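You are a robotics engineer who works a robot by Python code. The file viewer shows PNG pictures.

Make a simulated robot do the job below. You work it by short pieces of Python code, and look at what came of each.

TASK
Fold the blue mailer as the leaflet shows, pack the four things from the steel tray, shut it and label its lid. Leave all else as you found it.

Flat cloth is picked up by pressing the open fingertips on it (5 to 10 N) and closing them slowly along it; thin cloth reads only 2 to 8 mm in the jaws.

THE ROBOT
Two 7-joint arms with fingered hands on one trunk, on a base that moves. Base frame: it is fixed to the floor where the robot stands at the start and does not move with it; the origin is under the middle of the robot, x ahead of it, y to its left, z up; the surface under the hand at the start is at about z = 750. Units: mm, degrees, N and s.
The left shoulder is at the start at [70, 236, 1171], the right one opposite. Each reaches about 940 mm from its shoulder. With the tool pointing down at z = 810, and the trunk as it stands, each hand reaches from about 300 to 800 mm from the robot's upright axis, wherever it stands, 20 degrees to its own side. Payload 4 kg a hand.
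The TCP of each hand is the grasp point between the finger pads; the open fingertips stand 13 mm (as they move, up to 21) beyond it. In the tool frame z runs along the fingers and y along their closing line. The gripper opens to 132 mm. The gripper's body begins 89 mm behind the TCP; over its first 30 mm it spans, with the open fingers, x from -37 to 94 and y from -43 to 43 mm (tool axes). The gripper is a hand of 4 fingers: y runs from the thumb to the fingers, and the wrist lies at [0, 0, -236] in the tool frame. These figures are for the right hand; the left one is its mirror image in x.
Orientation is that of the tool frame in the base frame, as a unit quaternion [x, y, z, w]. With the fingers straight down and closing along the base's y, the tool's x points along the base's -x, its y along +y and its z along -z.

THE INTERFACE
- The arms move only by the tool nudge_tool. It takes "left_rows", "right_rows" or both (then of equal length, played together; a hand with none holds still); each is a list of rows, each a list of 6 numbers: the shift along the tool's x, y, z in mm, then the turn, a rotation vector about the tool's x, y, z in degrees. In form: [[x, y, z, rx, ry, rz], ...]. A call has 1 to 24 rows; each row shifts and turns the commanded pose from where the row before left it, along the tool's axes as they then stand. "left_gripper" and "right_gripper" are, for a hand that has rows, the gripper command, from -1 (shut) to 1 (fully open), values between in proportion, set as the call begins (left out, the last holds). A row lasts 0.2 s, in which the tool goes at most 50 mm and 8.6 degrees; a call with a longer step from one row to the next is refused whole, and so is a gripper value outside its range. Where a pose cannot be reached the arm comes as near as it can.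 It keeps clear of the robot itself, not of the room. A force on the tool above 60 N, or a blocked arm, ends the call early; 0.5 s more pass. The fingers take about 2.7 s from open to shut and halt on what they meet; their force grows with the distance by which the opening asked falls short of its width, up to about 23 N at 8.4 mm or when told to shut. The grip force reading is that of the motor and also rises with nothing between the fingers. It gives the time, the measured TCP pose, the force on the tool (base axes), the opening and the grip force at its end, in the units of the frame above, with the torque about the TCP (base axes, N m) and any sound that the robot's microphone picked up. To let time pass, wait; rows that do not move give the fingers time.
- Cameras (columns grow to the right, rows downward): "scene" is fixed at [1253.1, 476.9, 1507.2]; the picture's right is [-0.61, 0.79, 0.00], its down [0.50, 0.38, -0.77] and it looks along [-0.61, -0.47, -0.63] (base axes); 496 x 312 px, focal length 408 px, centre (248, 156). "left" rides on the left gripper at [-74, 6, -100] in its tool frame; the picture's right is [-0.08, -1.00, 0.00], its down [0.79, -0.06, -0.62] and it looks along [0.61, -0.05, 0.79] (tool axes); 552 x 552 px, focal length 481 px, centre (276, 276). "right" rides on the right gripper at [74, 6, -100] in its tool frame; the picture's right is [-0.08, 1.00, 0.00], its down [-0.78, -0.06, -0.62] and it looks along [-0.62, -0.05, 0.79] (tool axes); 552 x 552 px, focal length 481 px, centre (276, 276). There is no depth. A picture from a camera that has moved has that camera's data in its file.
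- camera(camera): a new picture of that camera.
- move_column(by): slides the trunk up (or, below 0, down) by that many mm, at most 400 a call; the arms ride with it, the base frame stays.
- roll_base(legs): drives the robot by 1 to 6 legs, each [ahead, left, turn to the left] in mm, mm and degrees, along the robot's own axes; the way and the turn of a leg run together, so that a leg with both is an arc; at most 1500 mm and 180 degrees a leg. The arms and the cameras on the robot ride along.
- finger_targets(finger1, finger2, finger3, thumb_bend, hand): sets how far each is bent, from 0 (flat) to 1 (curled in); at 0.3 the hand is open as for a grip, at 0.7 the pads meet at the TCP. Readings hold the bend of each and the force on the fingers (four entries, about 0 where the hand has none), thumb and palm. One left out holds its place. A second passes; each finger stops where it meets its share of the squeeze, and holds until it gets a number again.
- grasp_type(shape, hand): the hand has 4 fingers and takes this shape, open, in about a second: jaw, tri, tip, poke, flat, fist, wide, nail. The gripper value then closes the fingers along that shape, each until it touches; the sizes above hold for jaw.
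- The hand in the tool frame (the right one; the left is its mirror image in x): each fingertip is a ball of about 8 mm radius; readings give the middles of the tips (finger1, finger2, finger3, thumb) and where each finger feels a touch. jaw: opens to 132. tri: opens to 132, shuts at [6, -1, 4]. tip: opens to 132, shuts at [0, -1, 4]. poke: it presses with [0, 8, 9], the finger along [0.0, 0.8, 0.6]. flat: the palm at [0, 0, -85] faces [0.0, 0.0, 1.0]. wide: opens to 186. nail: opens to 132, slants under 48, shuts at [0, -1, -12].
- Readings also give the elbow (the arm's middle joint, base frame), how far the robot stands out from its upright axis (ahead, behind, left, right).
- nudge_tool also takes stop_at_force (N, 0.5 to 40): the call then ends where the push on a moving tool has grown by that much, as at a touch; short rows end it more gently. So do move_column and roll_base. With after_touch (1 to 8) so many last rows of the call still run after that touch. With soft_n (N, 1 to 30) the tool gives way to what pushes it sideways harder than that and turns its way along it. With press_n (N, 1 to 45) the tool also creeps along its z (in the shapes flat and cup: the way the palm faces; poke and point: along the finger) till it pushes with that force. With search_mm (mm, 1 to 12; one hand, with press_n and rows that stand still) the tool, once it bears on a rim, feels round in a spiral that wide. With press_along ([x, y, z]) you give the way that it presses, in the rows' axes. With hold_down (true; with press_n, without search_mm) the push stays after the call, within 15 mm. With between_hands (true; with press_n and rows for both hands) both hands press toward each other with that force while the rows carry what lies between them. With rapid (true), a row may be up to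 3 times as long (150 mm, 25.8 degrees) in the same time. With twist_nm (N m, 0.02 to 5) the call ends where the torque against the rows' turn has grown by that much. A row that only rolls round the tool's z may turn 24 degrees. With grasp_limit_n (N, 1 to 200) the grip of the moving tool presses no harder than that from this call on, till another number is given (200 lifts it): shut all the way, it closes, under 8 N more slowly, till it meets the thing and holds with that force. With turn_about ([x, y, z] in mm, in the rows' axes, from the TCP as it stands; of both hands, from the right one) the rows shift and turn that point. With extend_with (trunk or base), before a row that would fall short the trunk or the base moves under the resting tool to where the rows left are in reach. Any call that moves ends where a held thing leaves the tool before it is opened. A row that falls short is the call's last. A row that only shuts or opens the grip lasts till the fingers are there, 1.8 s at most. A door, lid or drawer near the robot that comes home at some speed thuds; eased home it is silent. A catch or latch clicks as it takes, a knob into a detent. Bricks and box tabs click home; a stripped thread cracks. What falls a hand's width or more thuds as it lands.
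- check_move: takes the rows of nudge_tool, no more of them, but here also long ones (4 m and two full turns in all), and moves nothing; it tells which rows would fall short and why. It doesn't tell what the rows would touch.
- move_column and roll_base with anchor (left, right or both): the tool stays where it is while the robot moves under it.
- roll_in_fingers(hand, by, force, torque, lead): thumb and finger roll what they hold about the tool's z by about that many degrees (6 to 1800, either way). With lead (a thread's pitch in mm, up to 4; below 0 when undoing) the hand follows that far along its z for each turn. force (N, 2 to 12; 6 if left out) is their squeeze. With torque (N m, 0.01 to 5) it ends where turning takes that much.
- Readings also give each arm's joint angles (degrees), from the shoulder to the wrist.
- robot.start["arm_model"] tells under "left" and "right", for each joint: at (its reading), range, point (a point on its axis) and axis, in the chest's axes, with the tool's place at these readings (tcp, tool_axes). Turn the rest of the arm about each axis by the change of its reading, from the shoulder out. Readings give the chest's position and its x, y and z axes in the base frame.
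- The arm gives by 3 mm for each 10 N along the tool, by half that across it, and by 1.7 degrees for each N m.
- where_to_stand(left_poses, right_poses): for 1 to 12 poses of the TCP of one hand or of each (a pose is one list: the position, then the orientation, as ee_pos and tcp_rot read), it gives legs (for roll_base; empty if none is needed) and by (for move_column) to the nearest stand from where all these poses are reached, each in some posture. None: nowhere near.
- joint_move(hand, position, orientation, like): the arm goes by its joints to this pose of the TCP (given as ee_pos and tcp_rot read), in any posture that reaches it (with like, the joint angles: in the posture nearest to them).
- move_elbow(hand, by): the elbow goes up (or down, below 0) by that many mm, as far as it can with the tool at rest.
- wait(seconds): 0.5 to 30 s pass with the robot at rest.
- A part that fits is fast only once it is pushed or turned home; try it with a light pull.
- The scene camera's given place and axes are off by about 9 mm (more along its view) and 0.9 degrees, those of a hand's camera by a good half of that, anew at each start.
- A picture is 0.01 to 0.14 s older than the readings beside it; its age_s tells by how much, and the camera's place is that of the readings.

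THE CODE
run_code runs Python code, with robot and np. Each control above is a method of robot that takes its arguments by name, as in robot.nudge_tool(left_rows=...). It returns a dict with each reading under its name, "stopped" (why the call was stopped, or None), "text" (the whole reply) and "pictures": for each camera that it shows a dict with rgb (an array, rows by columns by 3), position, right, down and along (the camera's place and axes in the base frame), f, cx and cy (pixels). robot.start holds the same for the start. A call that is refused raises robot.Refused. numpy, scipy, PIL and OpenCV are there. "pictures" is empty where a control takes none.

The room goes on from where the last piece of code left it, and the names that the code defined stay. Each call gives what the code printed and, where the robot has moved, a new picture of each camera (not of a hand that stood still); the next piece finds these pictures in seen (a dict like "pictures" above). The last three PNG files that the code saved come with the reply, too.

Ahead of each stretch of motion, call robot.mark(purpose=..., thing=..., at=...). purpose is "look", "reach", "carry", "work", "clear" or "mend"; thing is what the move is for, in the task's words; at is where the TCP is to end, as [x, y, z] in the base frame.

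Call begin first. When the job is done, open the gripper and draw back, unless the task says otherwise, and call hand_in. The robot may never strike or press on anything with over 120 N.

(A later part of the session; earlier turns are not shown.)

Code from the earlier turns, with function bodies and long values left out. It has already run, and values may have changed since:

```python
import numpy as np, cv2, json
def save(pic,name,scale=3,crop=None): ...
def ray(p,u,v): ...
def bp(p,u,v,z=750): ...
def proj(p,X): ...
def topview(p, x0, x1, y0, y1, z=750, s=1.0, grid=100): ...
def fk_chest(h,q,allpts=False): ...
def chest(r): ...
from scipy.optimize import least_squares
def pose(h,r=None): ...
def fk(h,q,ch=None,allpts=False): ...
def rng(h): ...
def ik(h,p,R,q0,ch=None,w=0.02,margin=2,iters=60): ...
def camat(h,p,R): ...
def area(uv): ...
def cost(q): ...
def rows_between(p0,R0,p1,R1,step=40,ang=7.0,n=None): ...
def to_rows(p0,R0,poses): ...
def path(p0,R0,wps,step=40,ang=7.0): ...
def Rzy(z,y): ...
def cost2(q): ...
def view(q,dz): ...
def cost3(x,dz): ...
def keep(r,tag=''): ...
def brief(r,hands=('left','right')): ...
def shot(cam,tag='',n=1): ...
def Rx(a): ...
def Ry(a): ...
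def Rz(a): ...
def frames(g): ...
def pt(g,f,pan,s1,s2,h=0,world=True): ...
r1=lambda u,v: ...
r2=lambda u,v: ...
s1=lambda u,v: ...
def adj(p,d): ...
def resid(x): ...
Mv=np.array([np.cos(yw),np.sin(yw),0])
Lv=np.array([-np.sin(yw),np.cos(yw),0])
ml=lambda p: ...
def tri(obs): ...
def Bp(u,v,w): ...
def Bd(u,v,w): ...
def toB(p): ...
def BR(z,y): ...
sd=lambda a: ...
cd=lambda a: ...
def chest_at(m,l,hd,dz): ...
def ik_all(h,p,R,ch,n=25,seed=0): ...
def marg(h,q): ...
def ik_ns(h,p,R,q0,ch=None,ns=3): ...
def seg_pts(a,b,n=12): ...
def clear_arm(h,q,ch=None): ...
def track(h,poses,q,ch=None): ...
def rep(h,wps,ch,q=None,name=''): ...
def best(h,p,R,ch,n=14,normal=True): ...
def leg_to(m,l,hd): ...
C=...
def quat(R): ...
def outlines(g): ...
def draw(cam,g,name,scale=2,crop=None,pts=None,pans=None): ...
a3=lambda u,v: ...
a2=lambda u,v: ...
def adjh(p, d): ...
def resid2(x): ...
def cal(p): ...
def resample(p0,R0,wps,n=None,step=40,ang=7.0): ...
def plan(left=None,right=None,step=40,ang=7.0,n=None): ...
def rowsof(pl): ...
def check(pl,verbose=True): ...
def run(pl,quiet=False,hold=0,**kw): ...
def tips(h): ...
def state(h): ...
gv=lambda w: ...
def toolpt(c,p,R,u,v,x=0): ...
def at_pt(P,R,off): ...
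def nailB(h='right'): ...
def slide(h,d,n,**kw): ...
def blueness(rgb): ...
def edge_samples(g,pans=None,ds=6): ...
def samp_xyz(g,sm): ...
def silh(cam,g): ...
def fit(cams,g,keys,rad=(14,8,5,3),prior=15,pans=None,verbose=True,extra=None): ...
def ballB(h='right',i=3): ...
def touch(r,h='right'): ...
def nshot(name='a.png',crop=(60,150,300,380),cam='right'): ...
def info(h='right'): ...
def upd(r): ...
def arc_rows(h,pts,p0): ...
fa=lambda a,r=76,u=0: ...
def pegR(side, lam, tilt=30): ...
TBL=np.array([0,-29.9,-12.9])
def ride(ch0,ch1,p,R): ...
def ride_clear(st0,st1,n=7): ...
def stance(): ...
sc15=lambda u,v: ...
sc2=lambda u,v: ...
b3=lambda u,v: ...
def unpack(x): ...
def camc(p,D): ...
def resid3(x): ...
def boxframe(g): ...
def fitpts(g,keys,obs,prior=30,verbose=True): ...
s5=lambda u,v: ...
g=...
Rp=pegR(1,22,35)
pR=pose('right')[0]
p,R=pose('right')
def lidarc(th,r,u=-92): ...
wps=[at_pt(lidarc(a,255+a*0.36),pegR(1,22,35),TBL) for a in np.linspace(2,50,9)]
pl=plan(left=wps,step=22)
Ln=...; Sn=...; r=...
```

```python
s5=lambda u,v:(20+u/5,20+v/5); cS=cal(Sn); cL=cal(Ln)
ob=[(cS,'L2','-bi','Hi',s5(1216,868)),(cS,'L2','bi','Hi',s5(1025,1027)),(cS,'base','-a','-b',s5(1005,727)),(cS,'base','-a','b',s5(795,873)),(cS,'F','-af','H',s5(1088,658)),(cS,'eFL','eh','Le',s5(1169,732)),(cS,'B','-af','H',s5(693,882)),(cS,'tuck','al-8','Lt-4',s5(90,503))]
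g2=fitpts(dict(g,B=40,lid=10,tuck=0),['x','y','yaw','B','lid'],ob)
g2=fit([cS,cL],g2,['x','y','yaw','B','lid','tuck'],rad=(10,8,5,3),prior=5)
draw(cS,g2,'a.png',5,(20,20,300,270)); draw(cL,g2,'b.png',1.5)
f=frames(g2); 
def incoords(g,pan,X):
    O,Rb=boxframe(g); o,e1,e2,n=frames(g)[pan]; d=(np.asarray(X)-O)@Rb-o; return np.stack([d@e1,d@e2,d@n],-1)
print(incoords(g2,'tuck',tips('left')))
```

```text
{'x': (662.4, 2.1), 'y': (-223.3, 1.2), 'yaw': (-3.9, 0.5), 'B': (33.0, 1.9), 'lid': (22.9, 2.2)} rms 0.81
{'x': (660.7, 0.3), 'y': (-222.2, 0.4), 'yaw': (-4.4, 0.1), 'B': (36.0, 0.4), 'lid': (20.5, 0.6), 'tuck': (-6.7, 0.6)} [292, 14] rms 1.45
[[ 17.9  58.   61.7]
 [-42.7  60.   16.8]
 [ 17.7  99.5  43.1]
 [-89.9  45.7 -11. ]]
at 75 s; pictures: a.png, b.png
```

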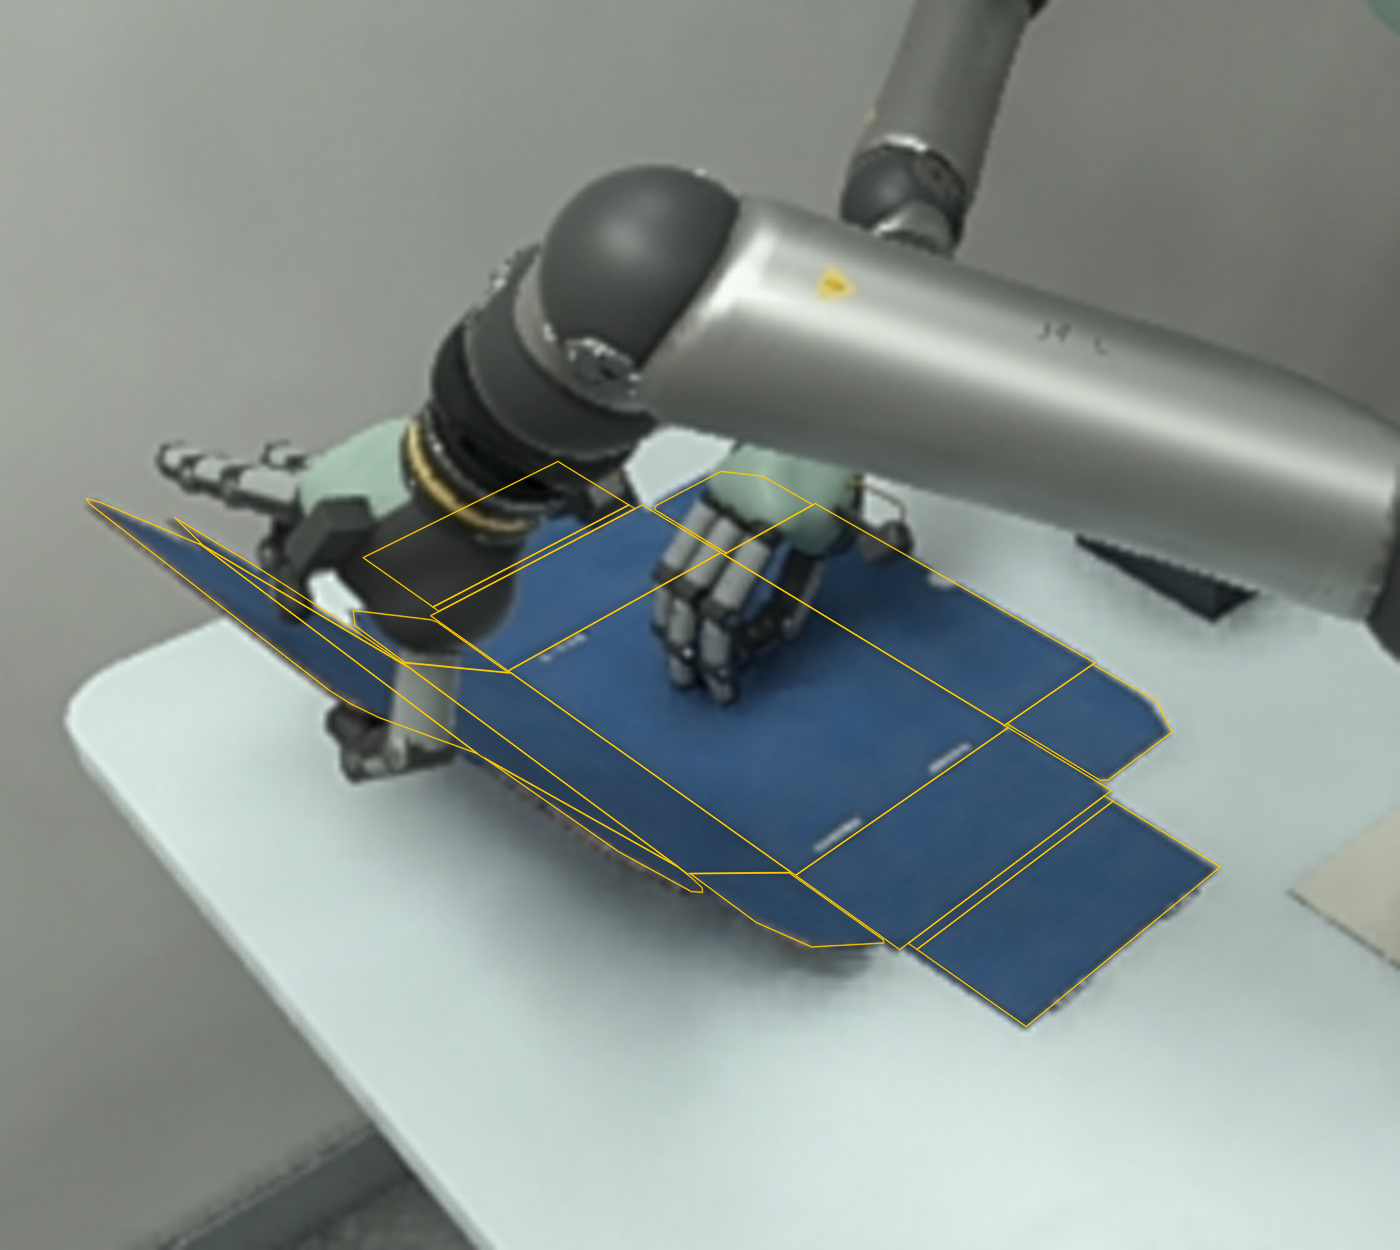

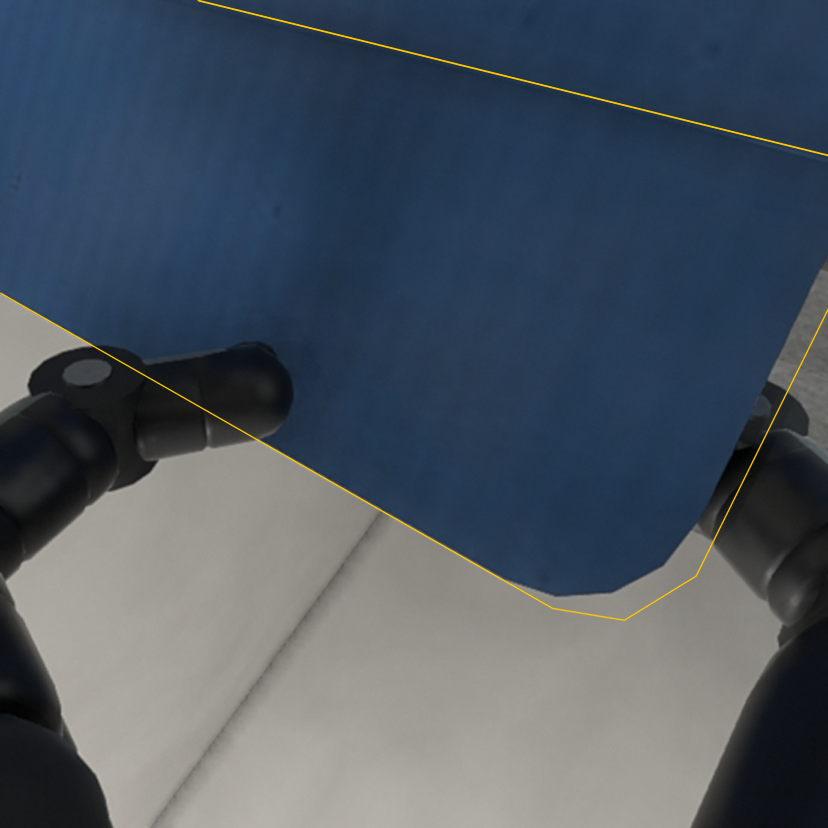

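```python
g=g2
wps=[at_pt(lidarc(a,273+(a-50)*0.12),pegR(1,22+(a-50)*0.5,35),TBL) for a in np.linspace(55,75,5)]
pl=plan(left=wps,step=22)
if check(pl):
    r=run(pl); info('left')
    Ln=shot('left','lid',1); Rn=shot('right','h',1); Sn=shot('scene','n',3); cS=cal(Sn); cL=cal(Ln); cR=cal(Rn)
    def peg_init(g,B):
        X=tips('left')[3]; o=least_squares(lambda x:incoords(dict(g,B=B,lid=x[0]),'tuck',X)[2]+11,[20.]); return dict(g,B=B,lid=float(o.x[0]))
    for B in (52,60):
        g2=fit([cS,cL,cR],peg_init(g,B),['B','lid','tuck'],rad=(14,10,8,5,3),prior=5)
    draw(cS,g2,'a.png',5,(20,20,300,270)); draw(cR,g2,'b.png',1.5); print(incoords(g2,'tuck',tips('left')))
```

```text
n 6 | every row is in reach
   left err 0.0 q [ 64.  40. -60. 115. -67. -42.  65.] clear wall/stand/disp/table [525.  95. 326. 248.]
t=76.8 stopped=None
 L p=[822.9, -175.7, 1019.0] F=[1.0, 0.2, -0.3] w=40.0 ff=[0.0, 0.0, 0.1, 0.1, 1.1, 0.0] q=[58, 38, -52, 115, -71, -44, 62]
  | left_touch: [-, -, -, [-6.0, -25.9, -18.0]]
  | right_still pressing with: 12
  | right_touch: [[21.6, -2.9, 13.0], -, [-23.2, -3.3, 12.5], [-0.9, -3.0, 6.8]]
  | left joints allow a turn about the tool's z of: [250.0, -110.0]
F [-0.3  1.  -0.3] ff [0.0, 0.0, 0.1, 0.1, 1.1, 0.0] thumb [-89.8 161.6 261.8] tool [ -0.3 -29.  -12.4] touch-rel [None, None, None, [-5.7, 3.1, -5.6]]
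{'B': (58.1, 0.2), 'lid': (22.8, 0.4), 'tuck': (-2.5, 1.0)} [504, 18, 19] rms 1.34
{'B': (58.1, 0.2), 'lid': (22.7, 0.4), 'tuck': (-2.4, 1.0)} [504, 18, 19] rms 1.33
[[ 17.5  79.9  58.7]
 [-42.8  68.9  14.8]
 [ 17.3 114.6  29.2]
 [-89.8  47.2  -8.1]]
at 77 s; pictures: scene, left, a.png, b.png
```

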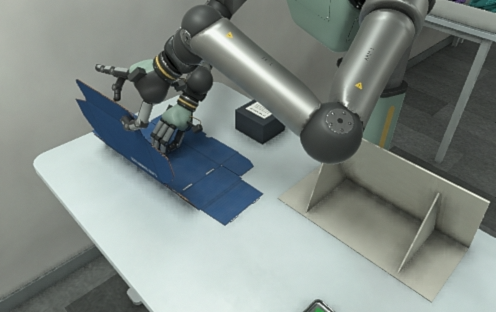

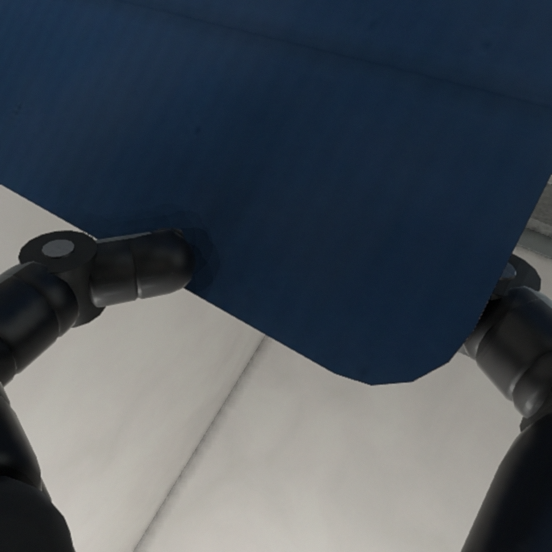

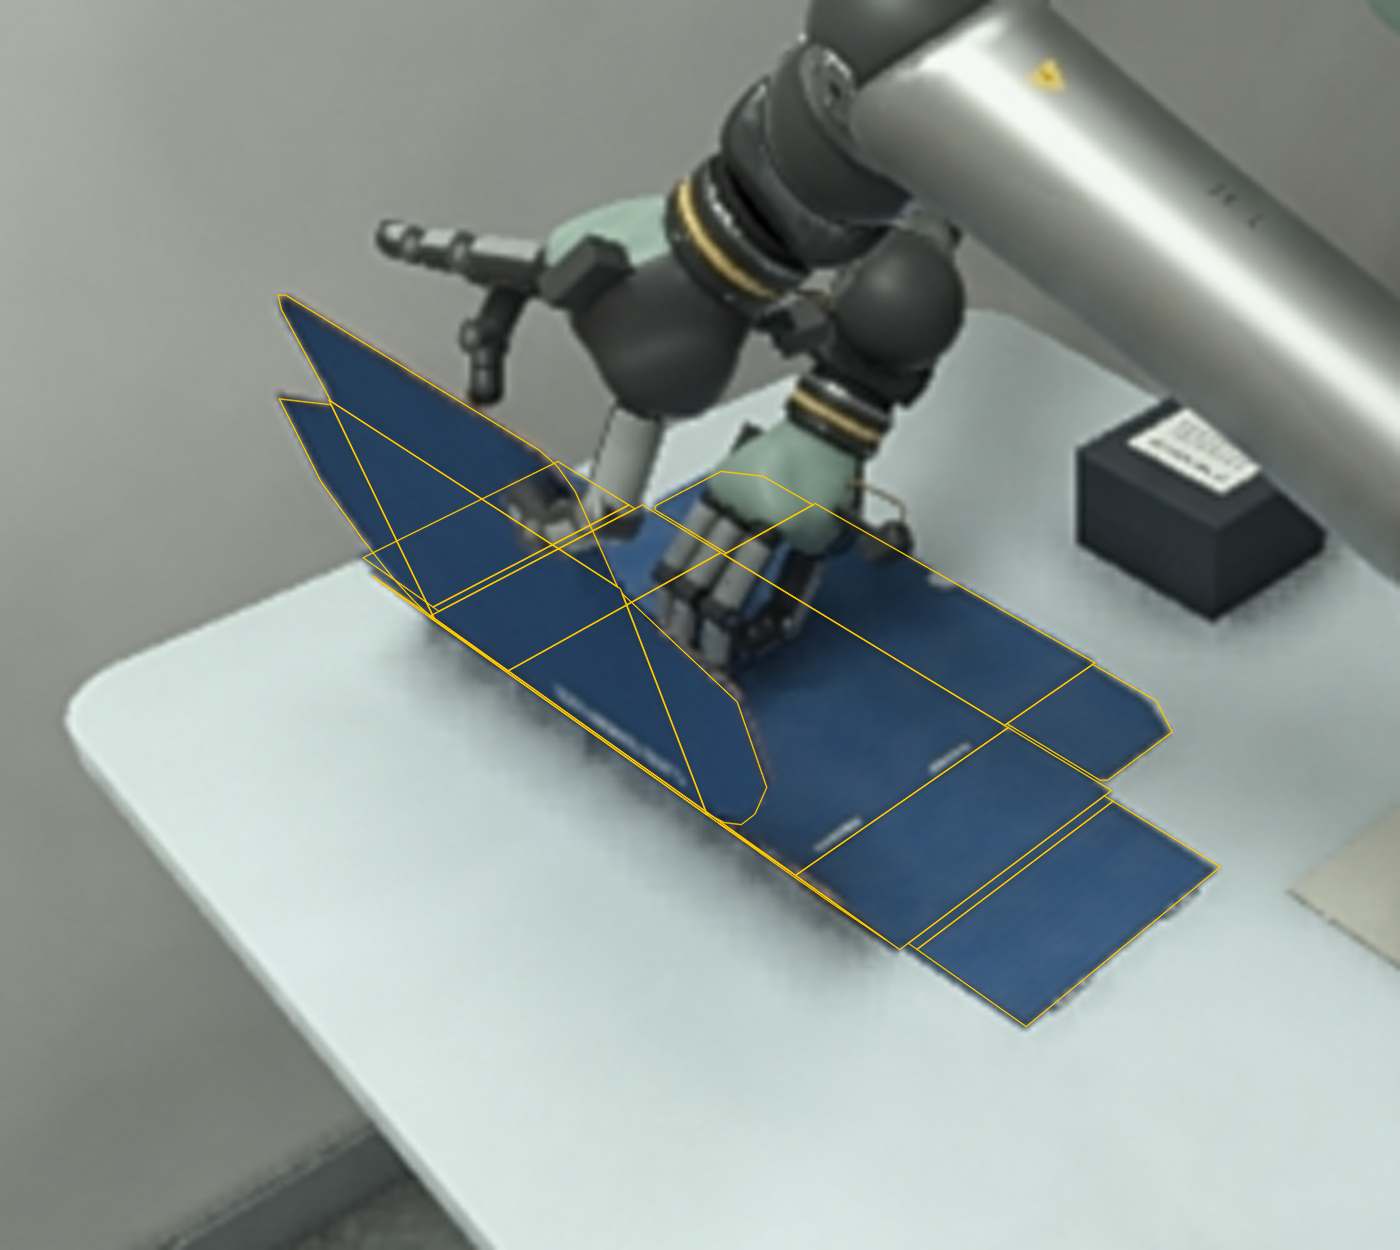

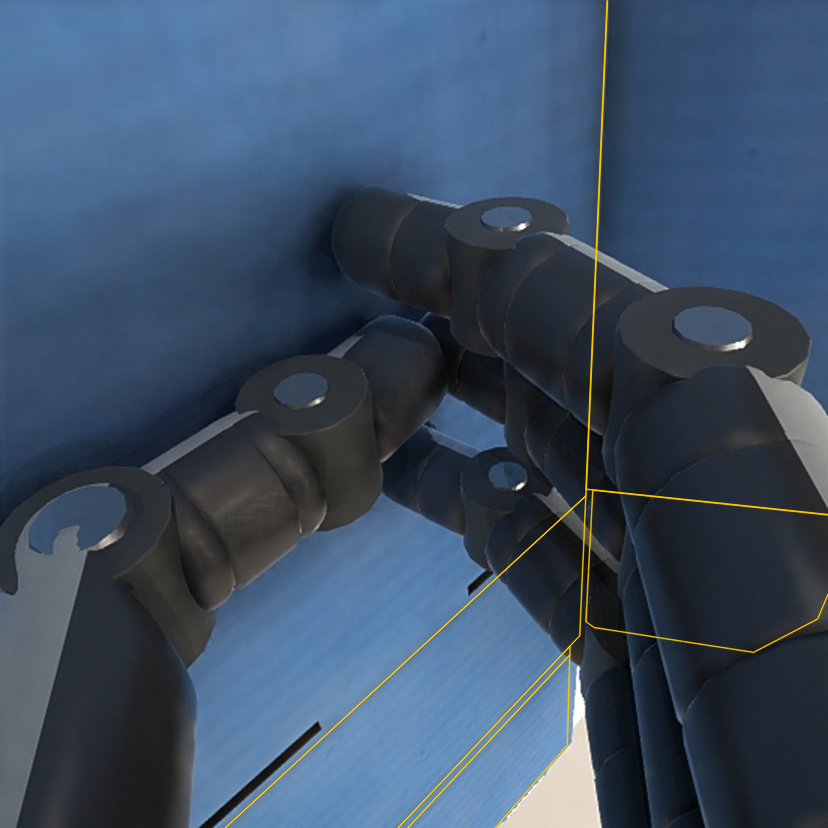

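```python
g=g2
p,R=pose('right'); v=R.T@Bd(0,-30,0)/3
r=upd(robot.nudge_tool(right_rows=[[*map(float,v),0,0,0]]*3,press_n=12,press_along=(R.T@[0,0,-1]).tolist(),hold_down=True)); info()
Sn=shot('scene','n',2); g=fit([cal(Sn)],g,['x','y','yaw','B','lid'],rad=(14,10,8,5,3),prior=8)
print(incoords(g,'tuck',tips('left')))
def peg_pt(g,B,lid,u=-90,r=50): 
    gg=dict(g,B=B,lid=lid,tuck=-2.5); return pt(gg,frames(gg),'tuck',u,r,-11)
Bs=np.linspace(63,116,10)
wps=[at_pt(peg_pt(g,B,23),pegR(1,float(np.interp(B,[58,75,116],[34,30,0])),float(np.interp(B,[58,80],[35,44]))),TBL) for B in Bs]
pl=plan(left=wps,step=24); check(pl); print(toB(wps[-1][0]))
```

```text
F [-0.3  1.4  7.6] ff [2.5, 0.1, 1.0, 0.1, 0.1, 0.0] thumb [ 28.5 -18.2  10.9] tool [-0.5 -0.6  0.9] touch-rel [[-1.4, -2.2, 9.3], None, [-3.2, -2.9, 9.4], None]
{'x': (646.5, 0.3), 'y': (-221.4, 0.4), 'yaw': (-2.4, 0.1), 'B': (56.7, 0.2), 'lid': (20.0, 0.3)} [505] rms 1.3
[[ 21.3  78.5  64.3]
 [-37.6  71.3  17.7]
 [ 22.3 115.2  37.5]
 [-84.8  51.4  -9.3]]
n 13 | every row is in reach
   left err 0.0 q [ 71.  38. -84. 141. -57. -37. 112.] clear wall/stand/disp/table [513.  93. 186. 249.]
[-59.5 -99.2 223.7]
at 78 s; pictures: scene, right
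```

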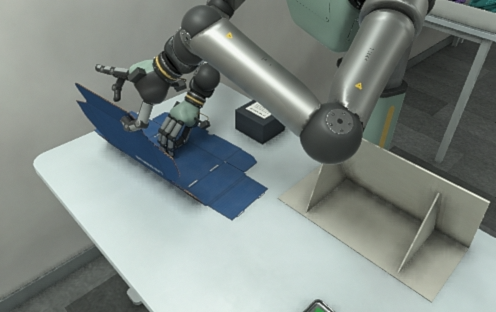

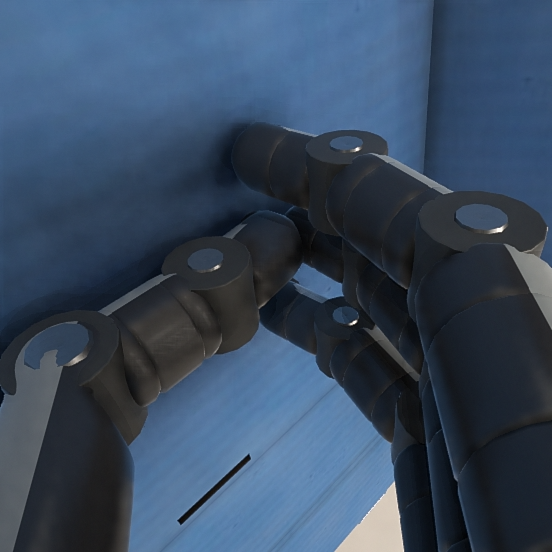

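```python
r=run(plan(left=wps[:7],step=26)); info('left'); info('right')
if not r['stopped']:
    r=run(plan(left=wps[7:],step=26),stop_at_force=4); info('left'); info('right')
Ln=shot('left','lid',1); Rn=shot('right','h',1); Sn=shot('scene','n',3); cS=cal(Sn); cL=cal(Ln); cR=cal(Rn)
g2=fit([cS,cL,cR],peg_init(g,114),['B','lid','tuck'],rad=(14,10,8,5,3),prior=5)
draw(cS,g2,'a.png',5,(20,20,300,270)); print(incoords(g2,'tuck',tips('left')))
```

```text
t=80.4 stopped=None
 L p=[619.4, -159.6, 1021.5] F=[0.2, 0.0, 0.1] w=40.2 ff=[0.0, 0.0, 0.0, 0.0, 0.7, 0.1] q=[72, 39, -71, 140, -71, -37, 110]
  | left_touch: [-, -, -, [-10.1, -50.6, -16.6]]
  | right_still pressing with: 12
  | right_touch: [[20.6, -2.1, 13.0], -, [-25.0, -1.2, 13.6], -]
  | left joints allow a turn about the tool's z of: [280.0, -60.0]
F [-0.   0.2  0.1] ff [0.0, 0.0, 0.0, 0.0, 0.7, 0.1] thumb [-90.8 -27.2 258.8] tool [ -0.1 -29.4 -13. ] touch-rel [None, None, None, [-10.0, -21.2, -3.6]]
F [ 0.1  1.2 11.6] ff [4.3, 0.0, 3.2, 0.0, 0.1, 0.0] thumb [27.8 -6.1  9.5] tool [-0.4 -2.3  1.4] touch-rel [[-2.5, -2.3, 7.7], None, [-1.9, -2.2, 9.0], None]
t=84.3 stopped=None
 L p=[549.8, -157.9, 976.7] F=[1.3, -0.1, 0.7] w=40.2 ff=[0.0, 0.0, 0.0, 0.0, 0.6, 0.0] q=[65, 36, -75, 141, -65, -38, 113]
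  | left_touch: [-, -, -, [-8.4, -55.3, -13.4]]
  | right_still pressing with: 12
  | right_touch: [[20.7, -1.0, 13.8], -, [-24.8, -0.9, 14.0], -]
  | left joints allow a turn about the tool's z of: [280.0, -60.0]
F [0.  1.3 0.7] ff [0.0, 0.0, 0.0, 0.0, 0.6, 0.0] thumb [-89.5 -99.4 213. ] tool [  0.  -30.  -12.2] touch-rel [None, None, None, [-8.4, -25.3, -1.2]]
F [-0.1  1.4 12.3] ff [4.6, 0.0, 3.1, 0.0, 0.1, 0.0] thumb [27.8 -6.1  9.5] tool [-0.4 -2.3  1.4] touch-rel [[-2.7, -2.4, 8.9], None, [-1.7, -1.9, 9.4], None]
{'B': (125.5, 0.1), 'lid': (12.8, 0.2), 'tuck': (-2.9, 0.5)} [334, 114, 1] rms 0.91
[[   6.4  124.9  -67. ]
 [ -47.3   75.3  -48.4]
 [   5.4   94.6 -100.8]
 [ -89.5   47.5  -20.6]]
at 84 s; pictures: scene, left, a.png
```

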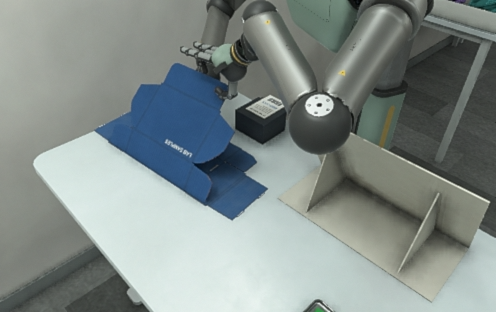

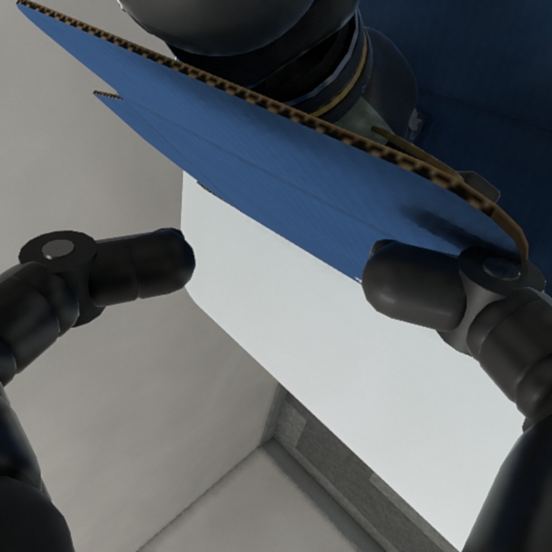

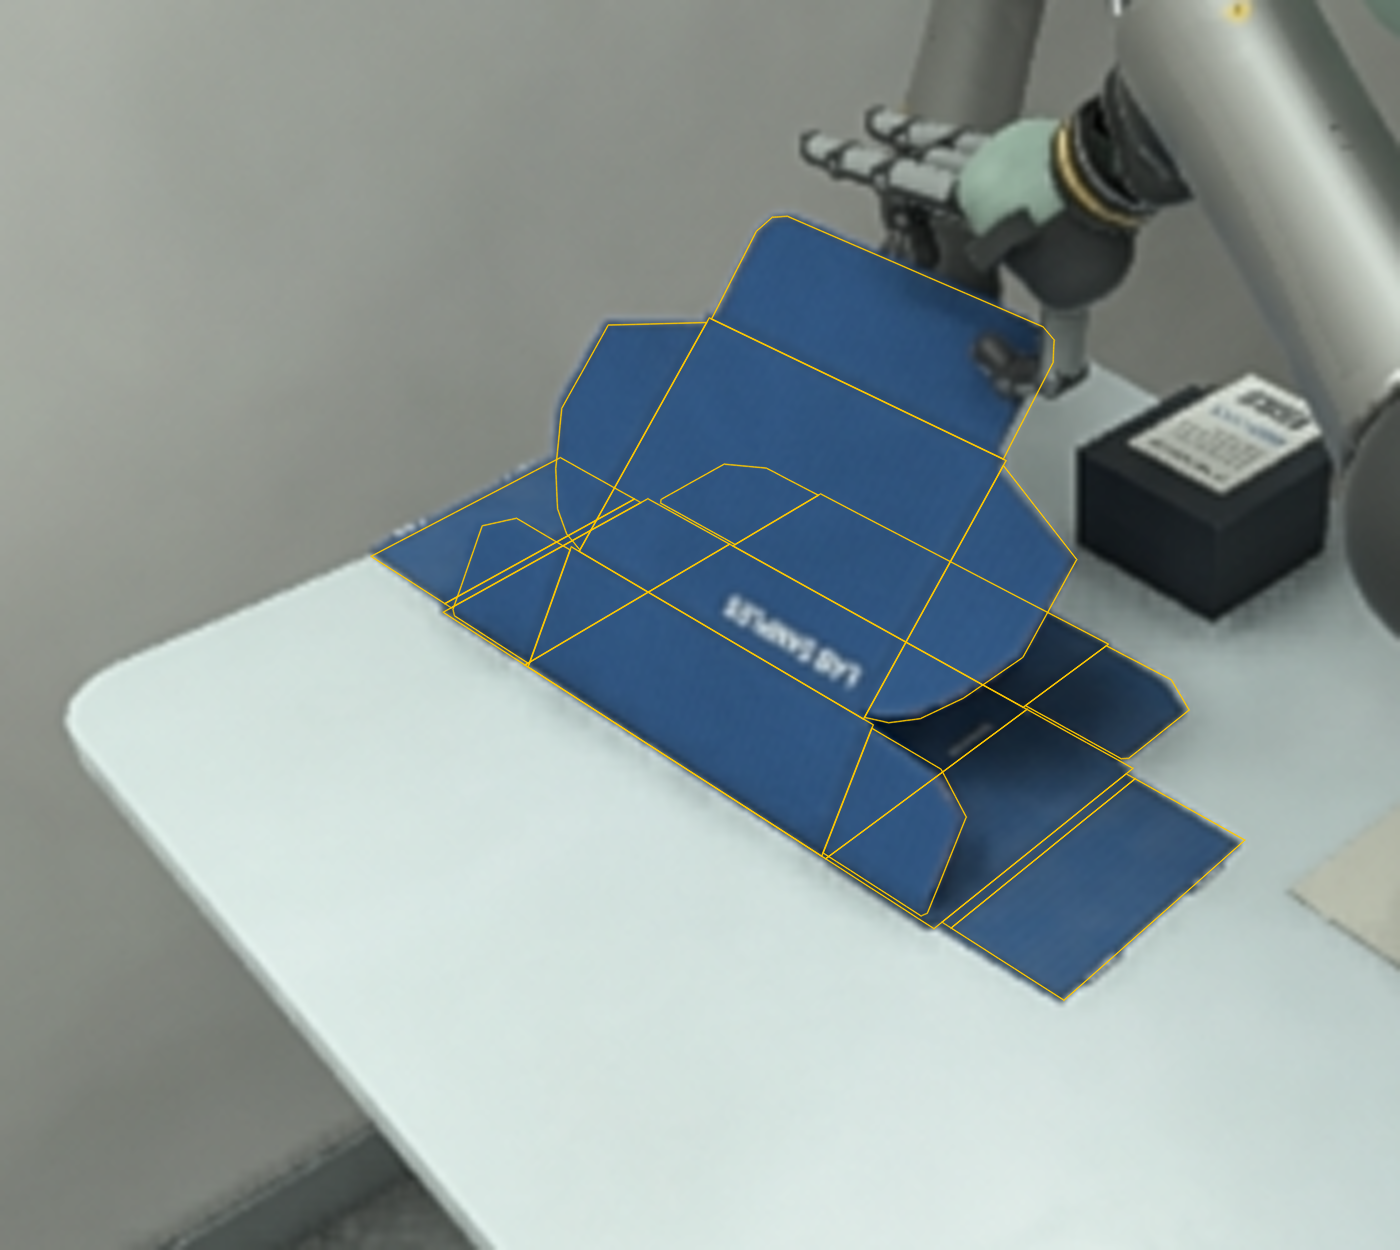

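```python
g=g2
def peg_pt2(g,B,lid,u=-90,r=48,h=-20): 
    gg=dict(g,B=B,lid=lid); return pt(gg,frames(gg),'tuck',u,r,h)
Rp0=pose('left')[1]
wps=[at_pt(peg_pt2(g,B,l),Rp0,TBL) for B,l in((118,10),(110,7),(102,4),(95,2))]
r=run(plan(left=wps,step=26)); info('left')
Ln=shot('left','lid',1); Rn=shot('right','h',1); Sn=shot('scene','n',3); cS=cal(Sn); cL=cal(Ln); cR=cal(Rn)
for B in (96,106):
    g2=fit([cS,cL,cR],dict(g,B=B,lid=3),['B','lid','tuck'],rad=(20,14,10,8,5,3),prior=8)
draw(cS,g2,'a.png',5,(20,20,300,270)); print(incoords(g2,'tuck',tips('left')))
```

```text
t=87.0 stopped=None
 L p=[722.2, -167.9, 1041.8] F=[1.6, 0.4, 0.0] w=39.9 ff=[0.0, 0.0, 0.0, 0.0, 0.4, 0.0] q=[71, 47, -63, 121, -63, -10, 93]
  | right_still pressing with: 12
  | right_touch: [[21.9, -0.7, 13.8], -, [-25.3, -0.7, 14.5], -]
  | left joints allow a turn about the tool's z of: [270.0, -80.0]
F [-0.5  1.6  0. ] ff [0.0, 0.0, 0.0, 0.0, 0.4, 0.0] thumb [-86.7  73.4 278. ] tool [  0.  -30.  -12.2] touch-rel [None, None, None, None]
{'B': (94.1, 0.3), 'lid': (1.4, 0.5), 'tuck': (-2.4, 0.5)} [349, 57, 9] rms 1.21
{'B': (88.7, 0.7), 'lid': (16.0, 1.3), 'tuck': (-3.1, 1.3)} [291, 31, 9] rms 1.29
[[  9.  135.3 -36.7]
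 [-44.6  83.6 -48.9]
 [  8.  128.9 -81.7]
 [-86.7  45.  -41.4]]
at 87 s; pictures: scene, left, a.png
```

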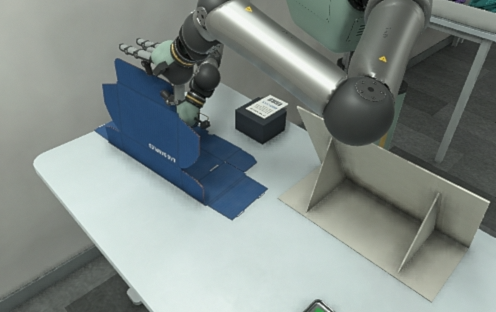

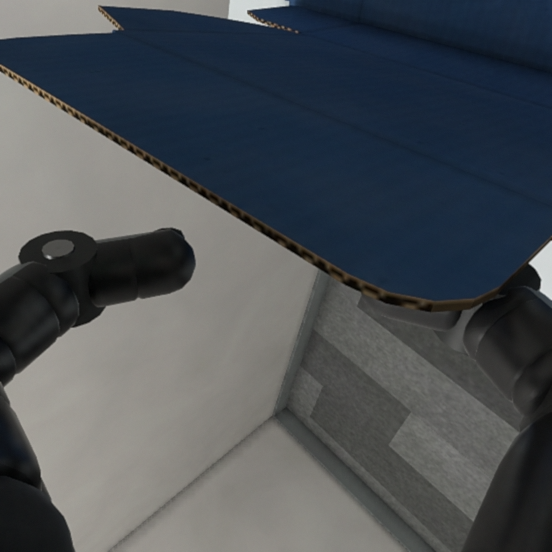

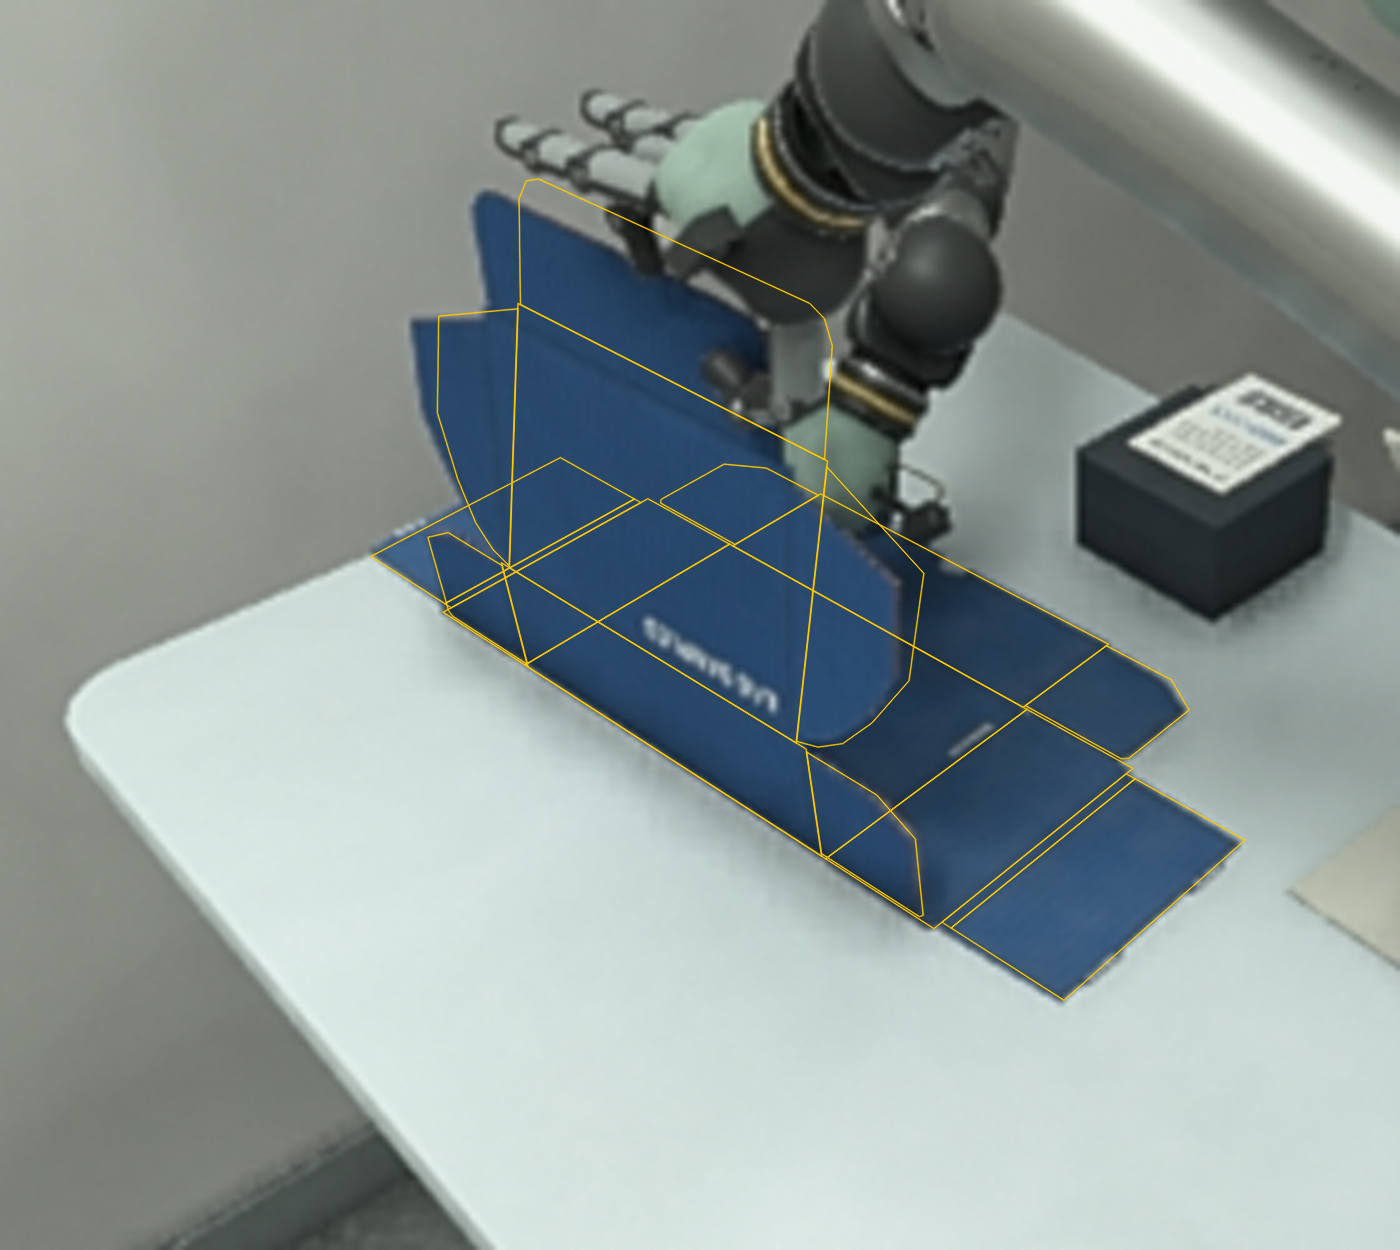

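```python
g=fit([cS,cL,cR],dict(g,B=94,lid=1.4),['B','lid','tuck'],rad=(5,3),prior=8)
def look(keys,inits,rad=(14,10,8,5,3),cams=('scene','left','right'),prior=8,pans=None,g0=None):
    global C
    C={k:cal(shot(k,'w',3 if k=='scene' else 1)) for k in cams}; outs=[]
    for d in inits:
        gg=fit(list(C.values()),dict(g0 or g,**d),keys,rad=rad,prior=prior,pans=pans); outs.append((score(gg),gg))
    outs.sort(key=lambda a:a[0]); print('scores',[round(a[0],3) for a in outs]); return outs[0][1]
def score(gg):
    s=0
    for c in C.values():
        m=silh(c,gg)>0; bl=blueness(c['rgb']); Y=c['rgb'].astype(float).mean(2)
        s+=(((bl>0.2)&(Y>25)&~m).sum()+((bl<0.08)&(Y>110)&m).sum())/m.size*(100 if c['f']<450 else 5)
    return s
wps=[at_pt(peg_pt2(g,B,l),Rp0,TBL) for B,l in((87,0),(80,-2))]
r=run(plan(left=wps,step=26),hold=2); info('left')
g=look(['B','lid','tuck'],[dict(B=80,lid=-2),dict(B=87,lid=-2)]); print(incoords(g,'tuck',tips('left')))
```

```text
{'B': (94.0, 0.3), 'lid': (1.6, 0.5), 'tuck': (-2.7, 0.5)} [349, 58, 9] rms 1.22
t=88.4 stopped=None
 L p=[806.4, -168.6, 1028.0] F=[-0.6, 0.0, -0.5] w=39.9 ff=[0.0, 0.0, 0.0, 0.0, 0.1, 0.1] q=[72, 47, -65, 105, -61, -3, 80]
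  | left_mean force: [0.52, 0.13, 0.08]
  | right_mean force: [1.21, -0.48, 12.38]
  | right_still pressing with: 12
  | right_touch: [[21.9, -1.2, 14.1], -, [-25.4, -0.8, 13.5], -]
  | left joints allow a turn about the tool's z of: [260.0, -100.0]
F [ 0.  -0.6 -0.5] ff [0.0, 0.0, 0.0, 0.0, 0.1, 0.1] thumb [-89.5 157.3 264.3] tool [  0.  -30.  -12.2] touch-rel [None, None, None, None]
{'B': (66.4, 0.5), 'lid': (16.0, 0.8), 'tuck': (-10.5, 0.8)} [354, 21, 9] rms 1.06
{'B': (56.3, 0.2), 'lid': (40.3, 1.4), 'tuck': (-2.7, 8.0)} [434, 0, 9] rms 0.96
scores [np.float64(0.684), np.float64(3.029)]
[[  6.5 123.9  35.3]
 [-47.4  84.9  -0.4]
 [  5.2 140.5  -7. ]
 [-89.5  47.6 -12.6]]
at 88 s; pictures: scene, left
```

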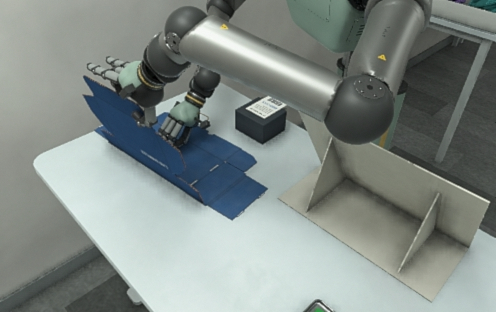

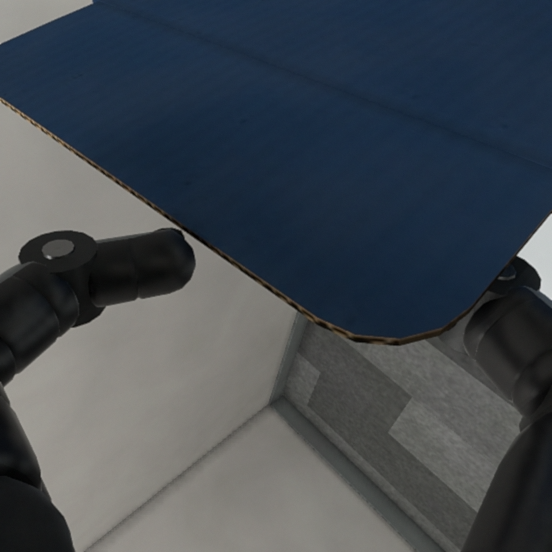

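```python
g2=fit(list(C.values()),dict(g,B=79,lid=-2,tuck=-3),['B','lid','tuck'],rad=(6,5,3),prior=8); print(score(g2))
draw(C['scene'],g2,'a.png',6,(60,50,290,240)); print(incoords(g2,'tuck',tips('left')))
```

```text
{'B': (66.6, 0.5), 'lid': (15.7, 0.8), 'tuck': (-10.5, 0.8)} [352, 21, 9] rms 1.03
0.6839134985430111
[[  6.5 123.8  35.4]
 [-47.4  84.9  -0.4]
 [  5.2 140.5  -6.9]
 [-89.5  47.6 -12.6]]
at 88 s; pictures: a.png
```

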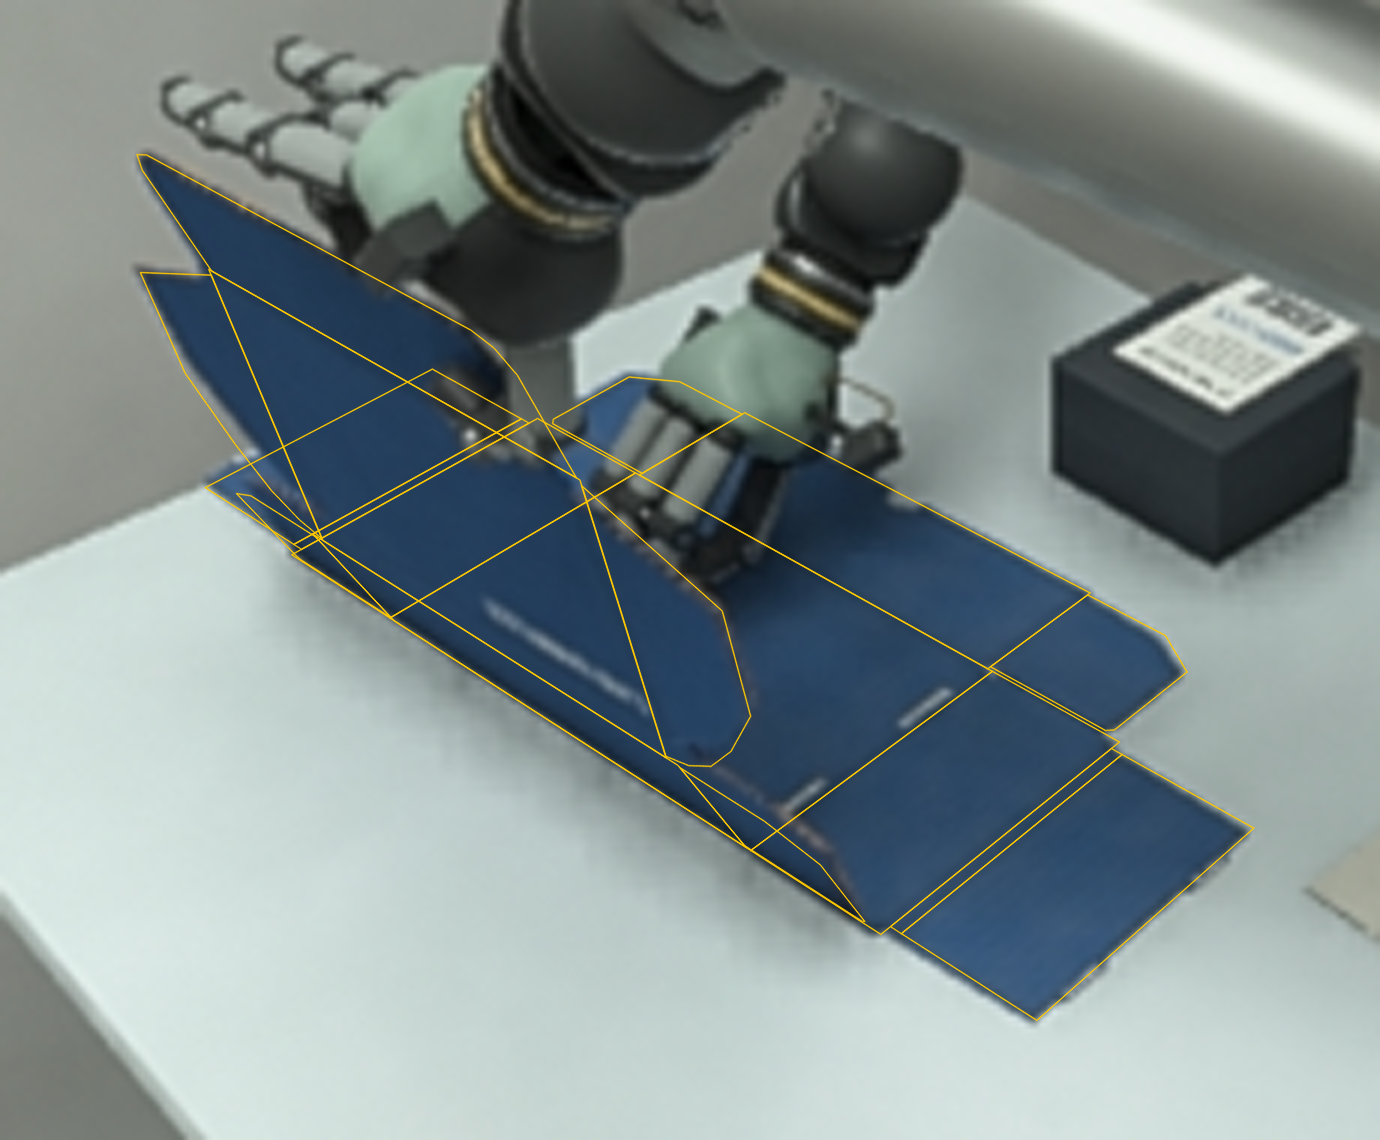

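```python
g=dict(g,B=76.,lid=3.,tuck=-3.)
print('table edge u at v=30:',toB(665*Mv-394*Lv+[0,0,750]))
Rs_=BR((-sd(8),0,-cd(8)),(-1,0,0))
pl=plan(right=[(pose('right')[0]+Bd(15,-15,30),None,15),(Bp(225,-10,60),BR((-0.1,0.15,-1),(-1,0.3,0))),(Bp(238,30,20),Rs_,20)])
if check(pl):
    robot.mark(purpose='reach',thing='mailer side panel (hold down)',at=Bp(238,30,12).tolist())
    r=run(pl); state('right')
    p,R=pose('right'); r=upd(robot.nudge_tool(right_rows=[[0]*6]*5,press_n=14,press_along=(R.T@[0,0,-1]).tolist(),hold_down=True)); info(); state('right')
```

```text
table edge u at v=30: [275.8 -41.6  -1.7]
n 18 | every row is in reach
   right err 0.0 q [ 76.  25. -98.  47. -71.   8.  -5.] clear wall/stand/disp/table [ 60. 280.  80.  51.]
t=92.5 stopped=None
 R p=[667.2, -460.8, 769.4] F=[0.4, 0.4, 4.1] w=0.0 ff=[0.1, 0.0, 0.0, 0.0, 0.0, 0.0] q=[72, 25, -87, 44, -76, 0, -10]
  | right joints allow a turn about the tool's z of: [190.0, -200.0]
right tcpB [238.3  30.7  17.7] tipsB [[242.1, 7.8, 16.7], [226.5, 30.4, 11.2], [243.0, 53.2, 15.5], [237.5, 30.1, 17.9]] bend [0.75, 0.67, 0.76, 0.72] clear [136. 448. 315.  71.]
F [-0.6 -2.2 12.7] ff [0.0, 22.1, 0.1, 0.1, 0.0, 0.0] thumb [238.2  29.5  15.2] tool [ 0.6  0.8 -0.1] touch-rel [None, [-1.3, -4.1, 3.5], None, None]
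right tcpB [239.   30.1  15. ] tipsB [[242.6, 6.4, 12.4], [226.8, 29.8, 8.9], [243.4, 53.4, 12.3], [238.2, 29.5, 15.2]] bend [0.75, 0.68, 0.75, 0.73] clear [136. 448. 315.  69.]
at 94 s; pictures: scene, right
```

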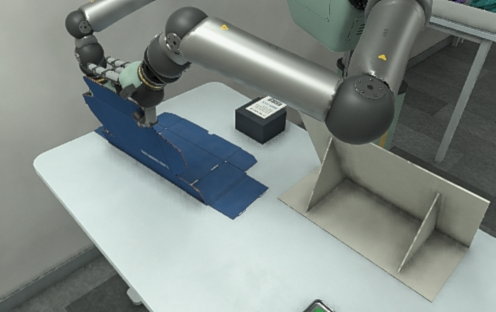

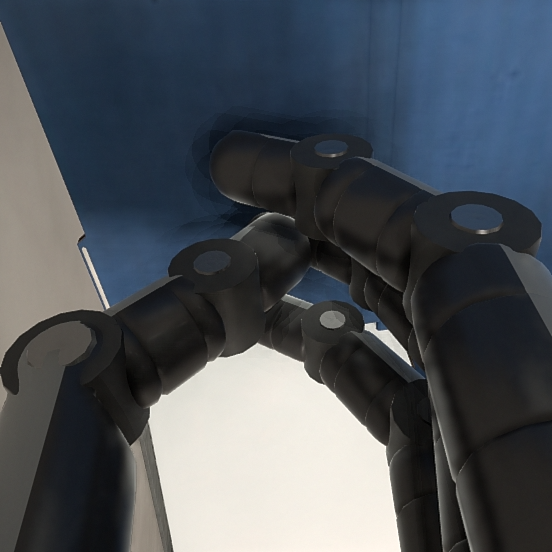

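```python
def pegw(B,lid,u,lam,tilt,h=-18): return at_pt(peg_pt2(g,B,lid,u=u,h=h),pegR(1,lam,tilt),TBL)
wps=[pegw(88,3,-89,0,44),pegw(100,7,-89,0,44),pegw(112,10,-89,-3,44),pegw(124,13,-86,-8,42),pegw(135,13,-76,-14,38),pegw(146,13,-70,-20,35)]
pl=plan(left=wps,step=30)
if check(pl):
    robot.mark(purpose='work',thing='mailer back wall',at=wps[-1][0].tolist())
    r=run(pl,hold=2); info('left'); info('right')
    g=look(['B','lid','tuck'],[dict(B=146,lid=13),dict(B=150,lid=7)],rad=(10,8,5,3)); draw(C['scene'],g,'a.png',6,(60,50,290,240))
```

```text
n 13 | every row is in reach
   left err 0.0 q [ 62.  31. -87. 126. -51. -25. 110.] clear wall/stand/disp/table [476.  55. 103. 170.]
t=100.4 stopped=None
 L p=[487.7, -174.7, 894.7] F=[-0.4, -0.3, 0.4] w=40.3 ff=[0.1, 0.0, 0.0, 0.0, 1.0, 0.1] q=[54, 30, -77, 127, -60, -26, 109]
  | left_mean force: [0.11, 0.09, 0.96]
  | left_touch: [-, -, -, [-0.5, -54.5, -9.8]]
  | right_mean force: [-1.49, 0.56, 14.19]
  | right_still pressing with: 14
  | left joints allow a turn about the tool's z of: [290.0, -60.0]
F [ 0.3 -0.4  0.4] ff [0.1, 0.0, 0.0, 0.0, 1.0, 0.1] thumb [ -71.6 -162.6  137.4] tool [  0.  -29.3 -13.2] touch-rel [None, None, None, [-0.5, -25.2, 3.4]]
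F [-0.1 -1.7 14.6] ff [0.0, 0.0, 0.0, 0.0, 0.0, 0.0] thumb [237.9  30.7  16.9] tool [-0.6  1.8 -1.8] touch-rel [None, None, None, None]
{'B': (146.2, 0.6), 'lid': (11.2, 0.9), 'tuck': (3.5, 0.9)} [297, 127, 8] rms 1.14
{'B': (146.3, 0.6), 'lid': (11.0, 0.9), 'tuck': (3.6, 0.9)} [297, 128, 8] rms 1.14
scores [np.float64(0.333), np.float64(0.334)]
at 101 s; pictures: scene, left, a.png
```

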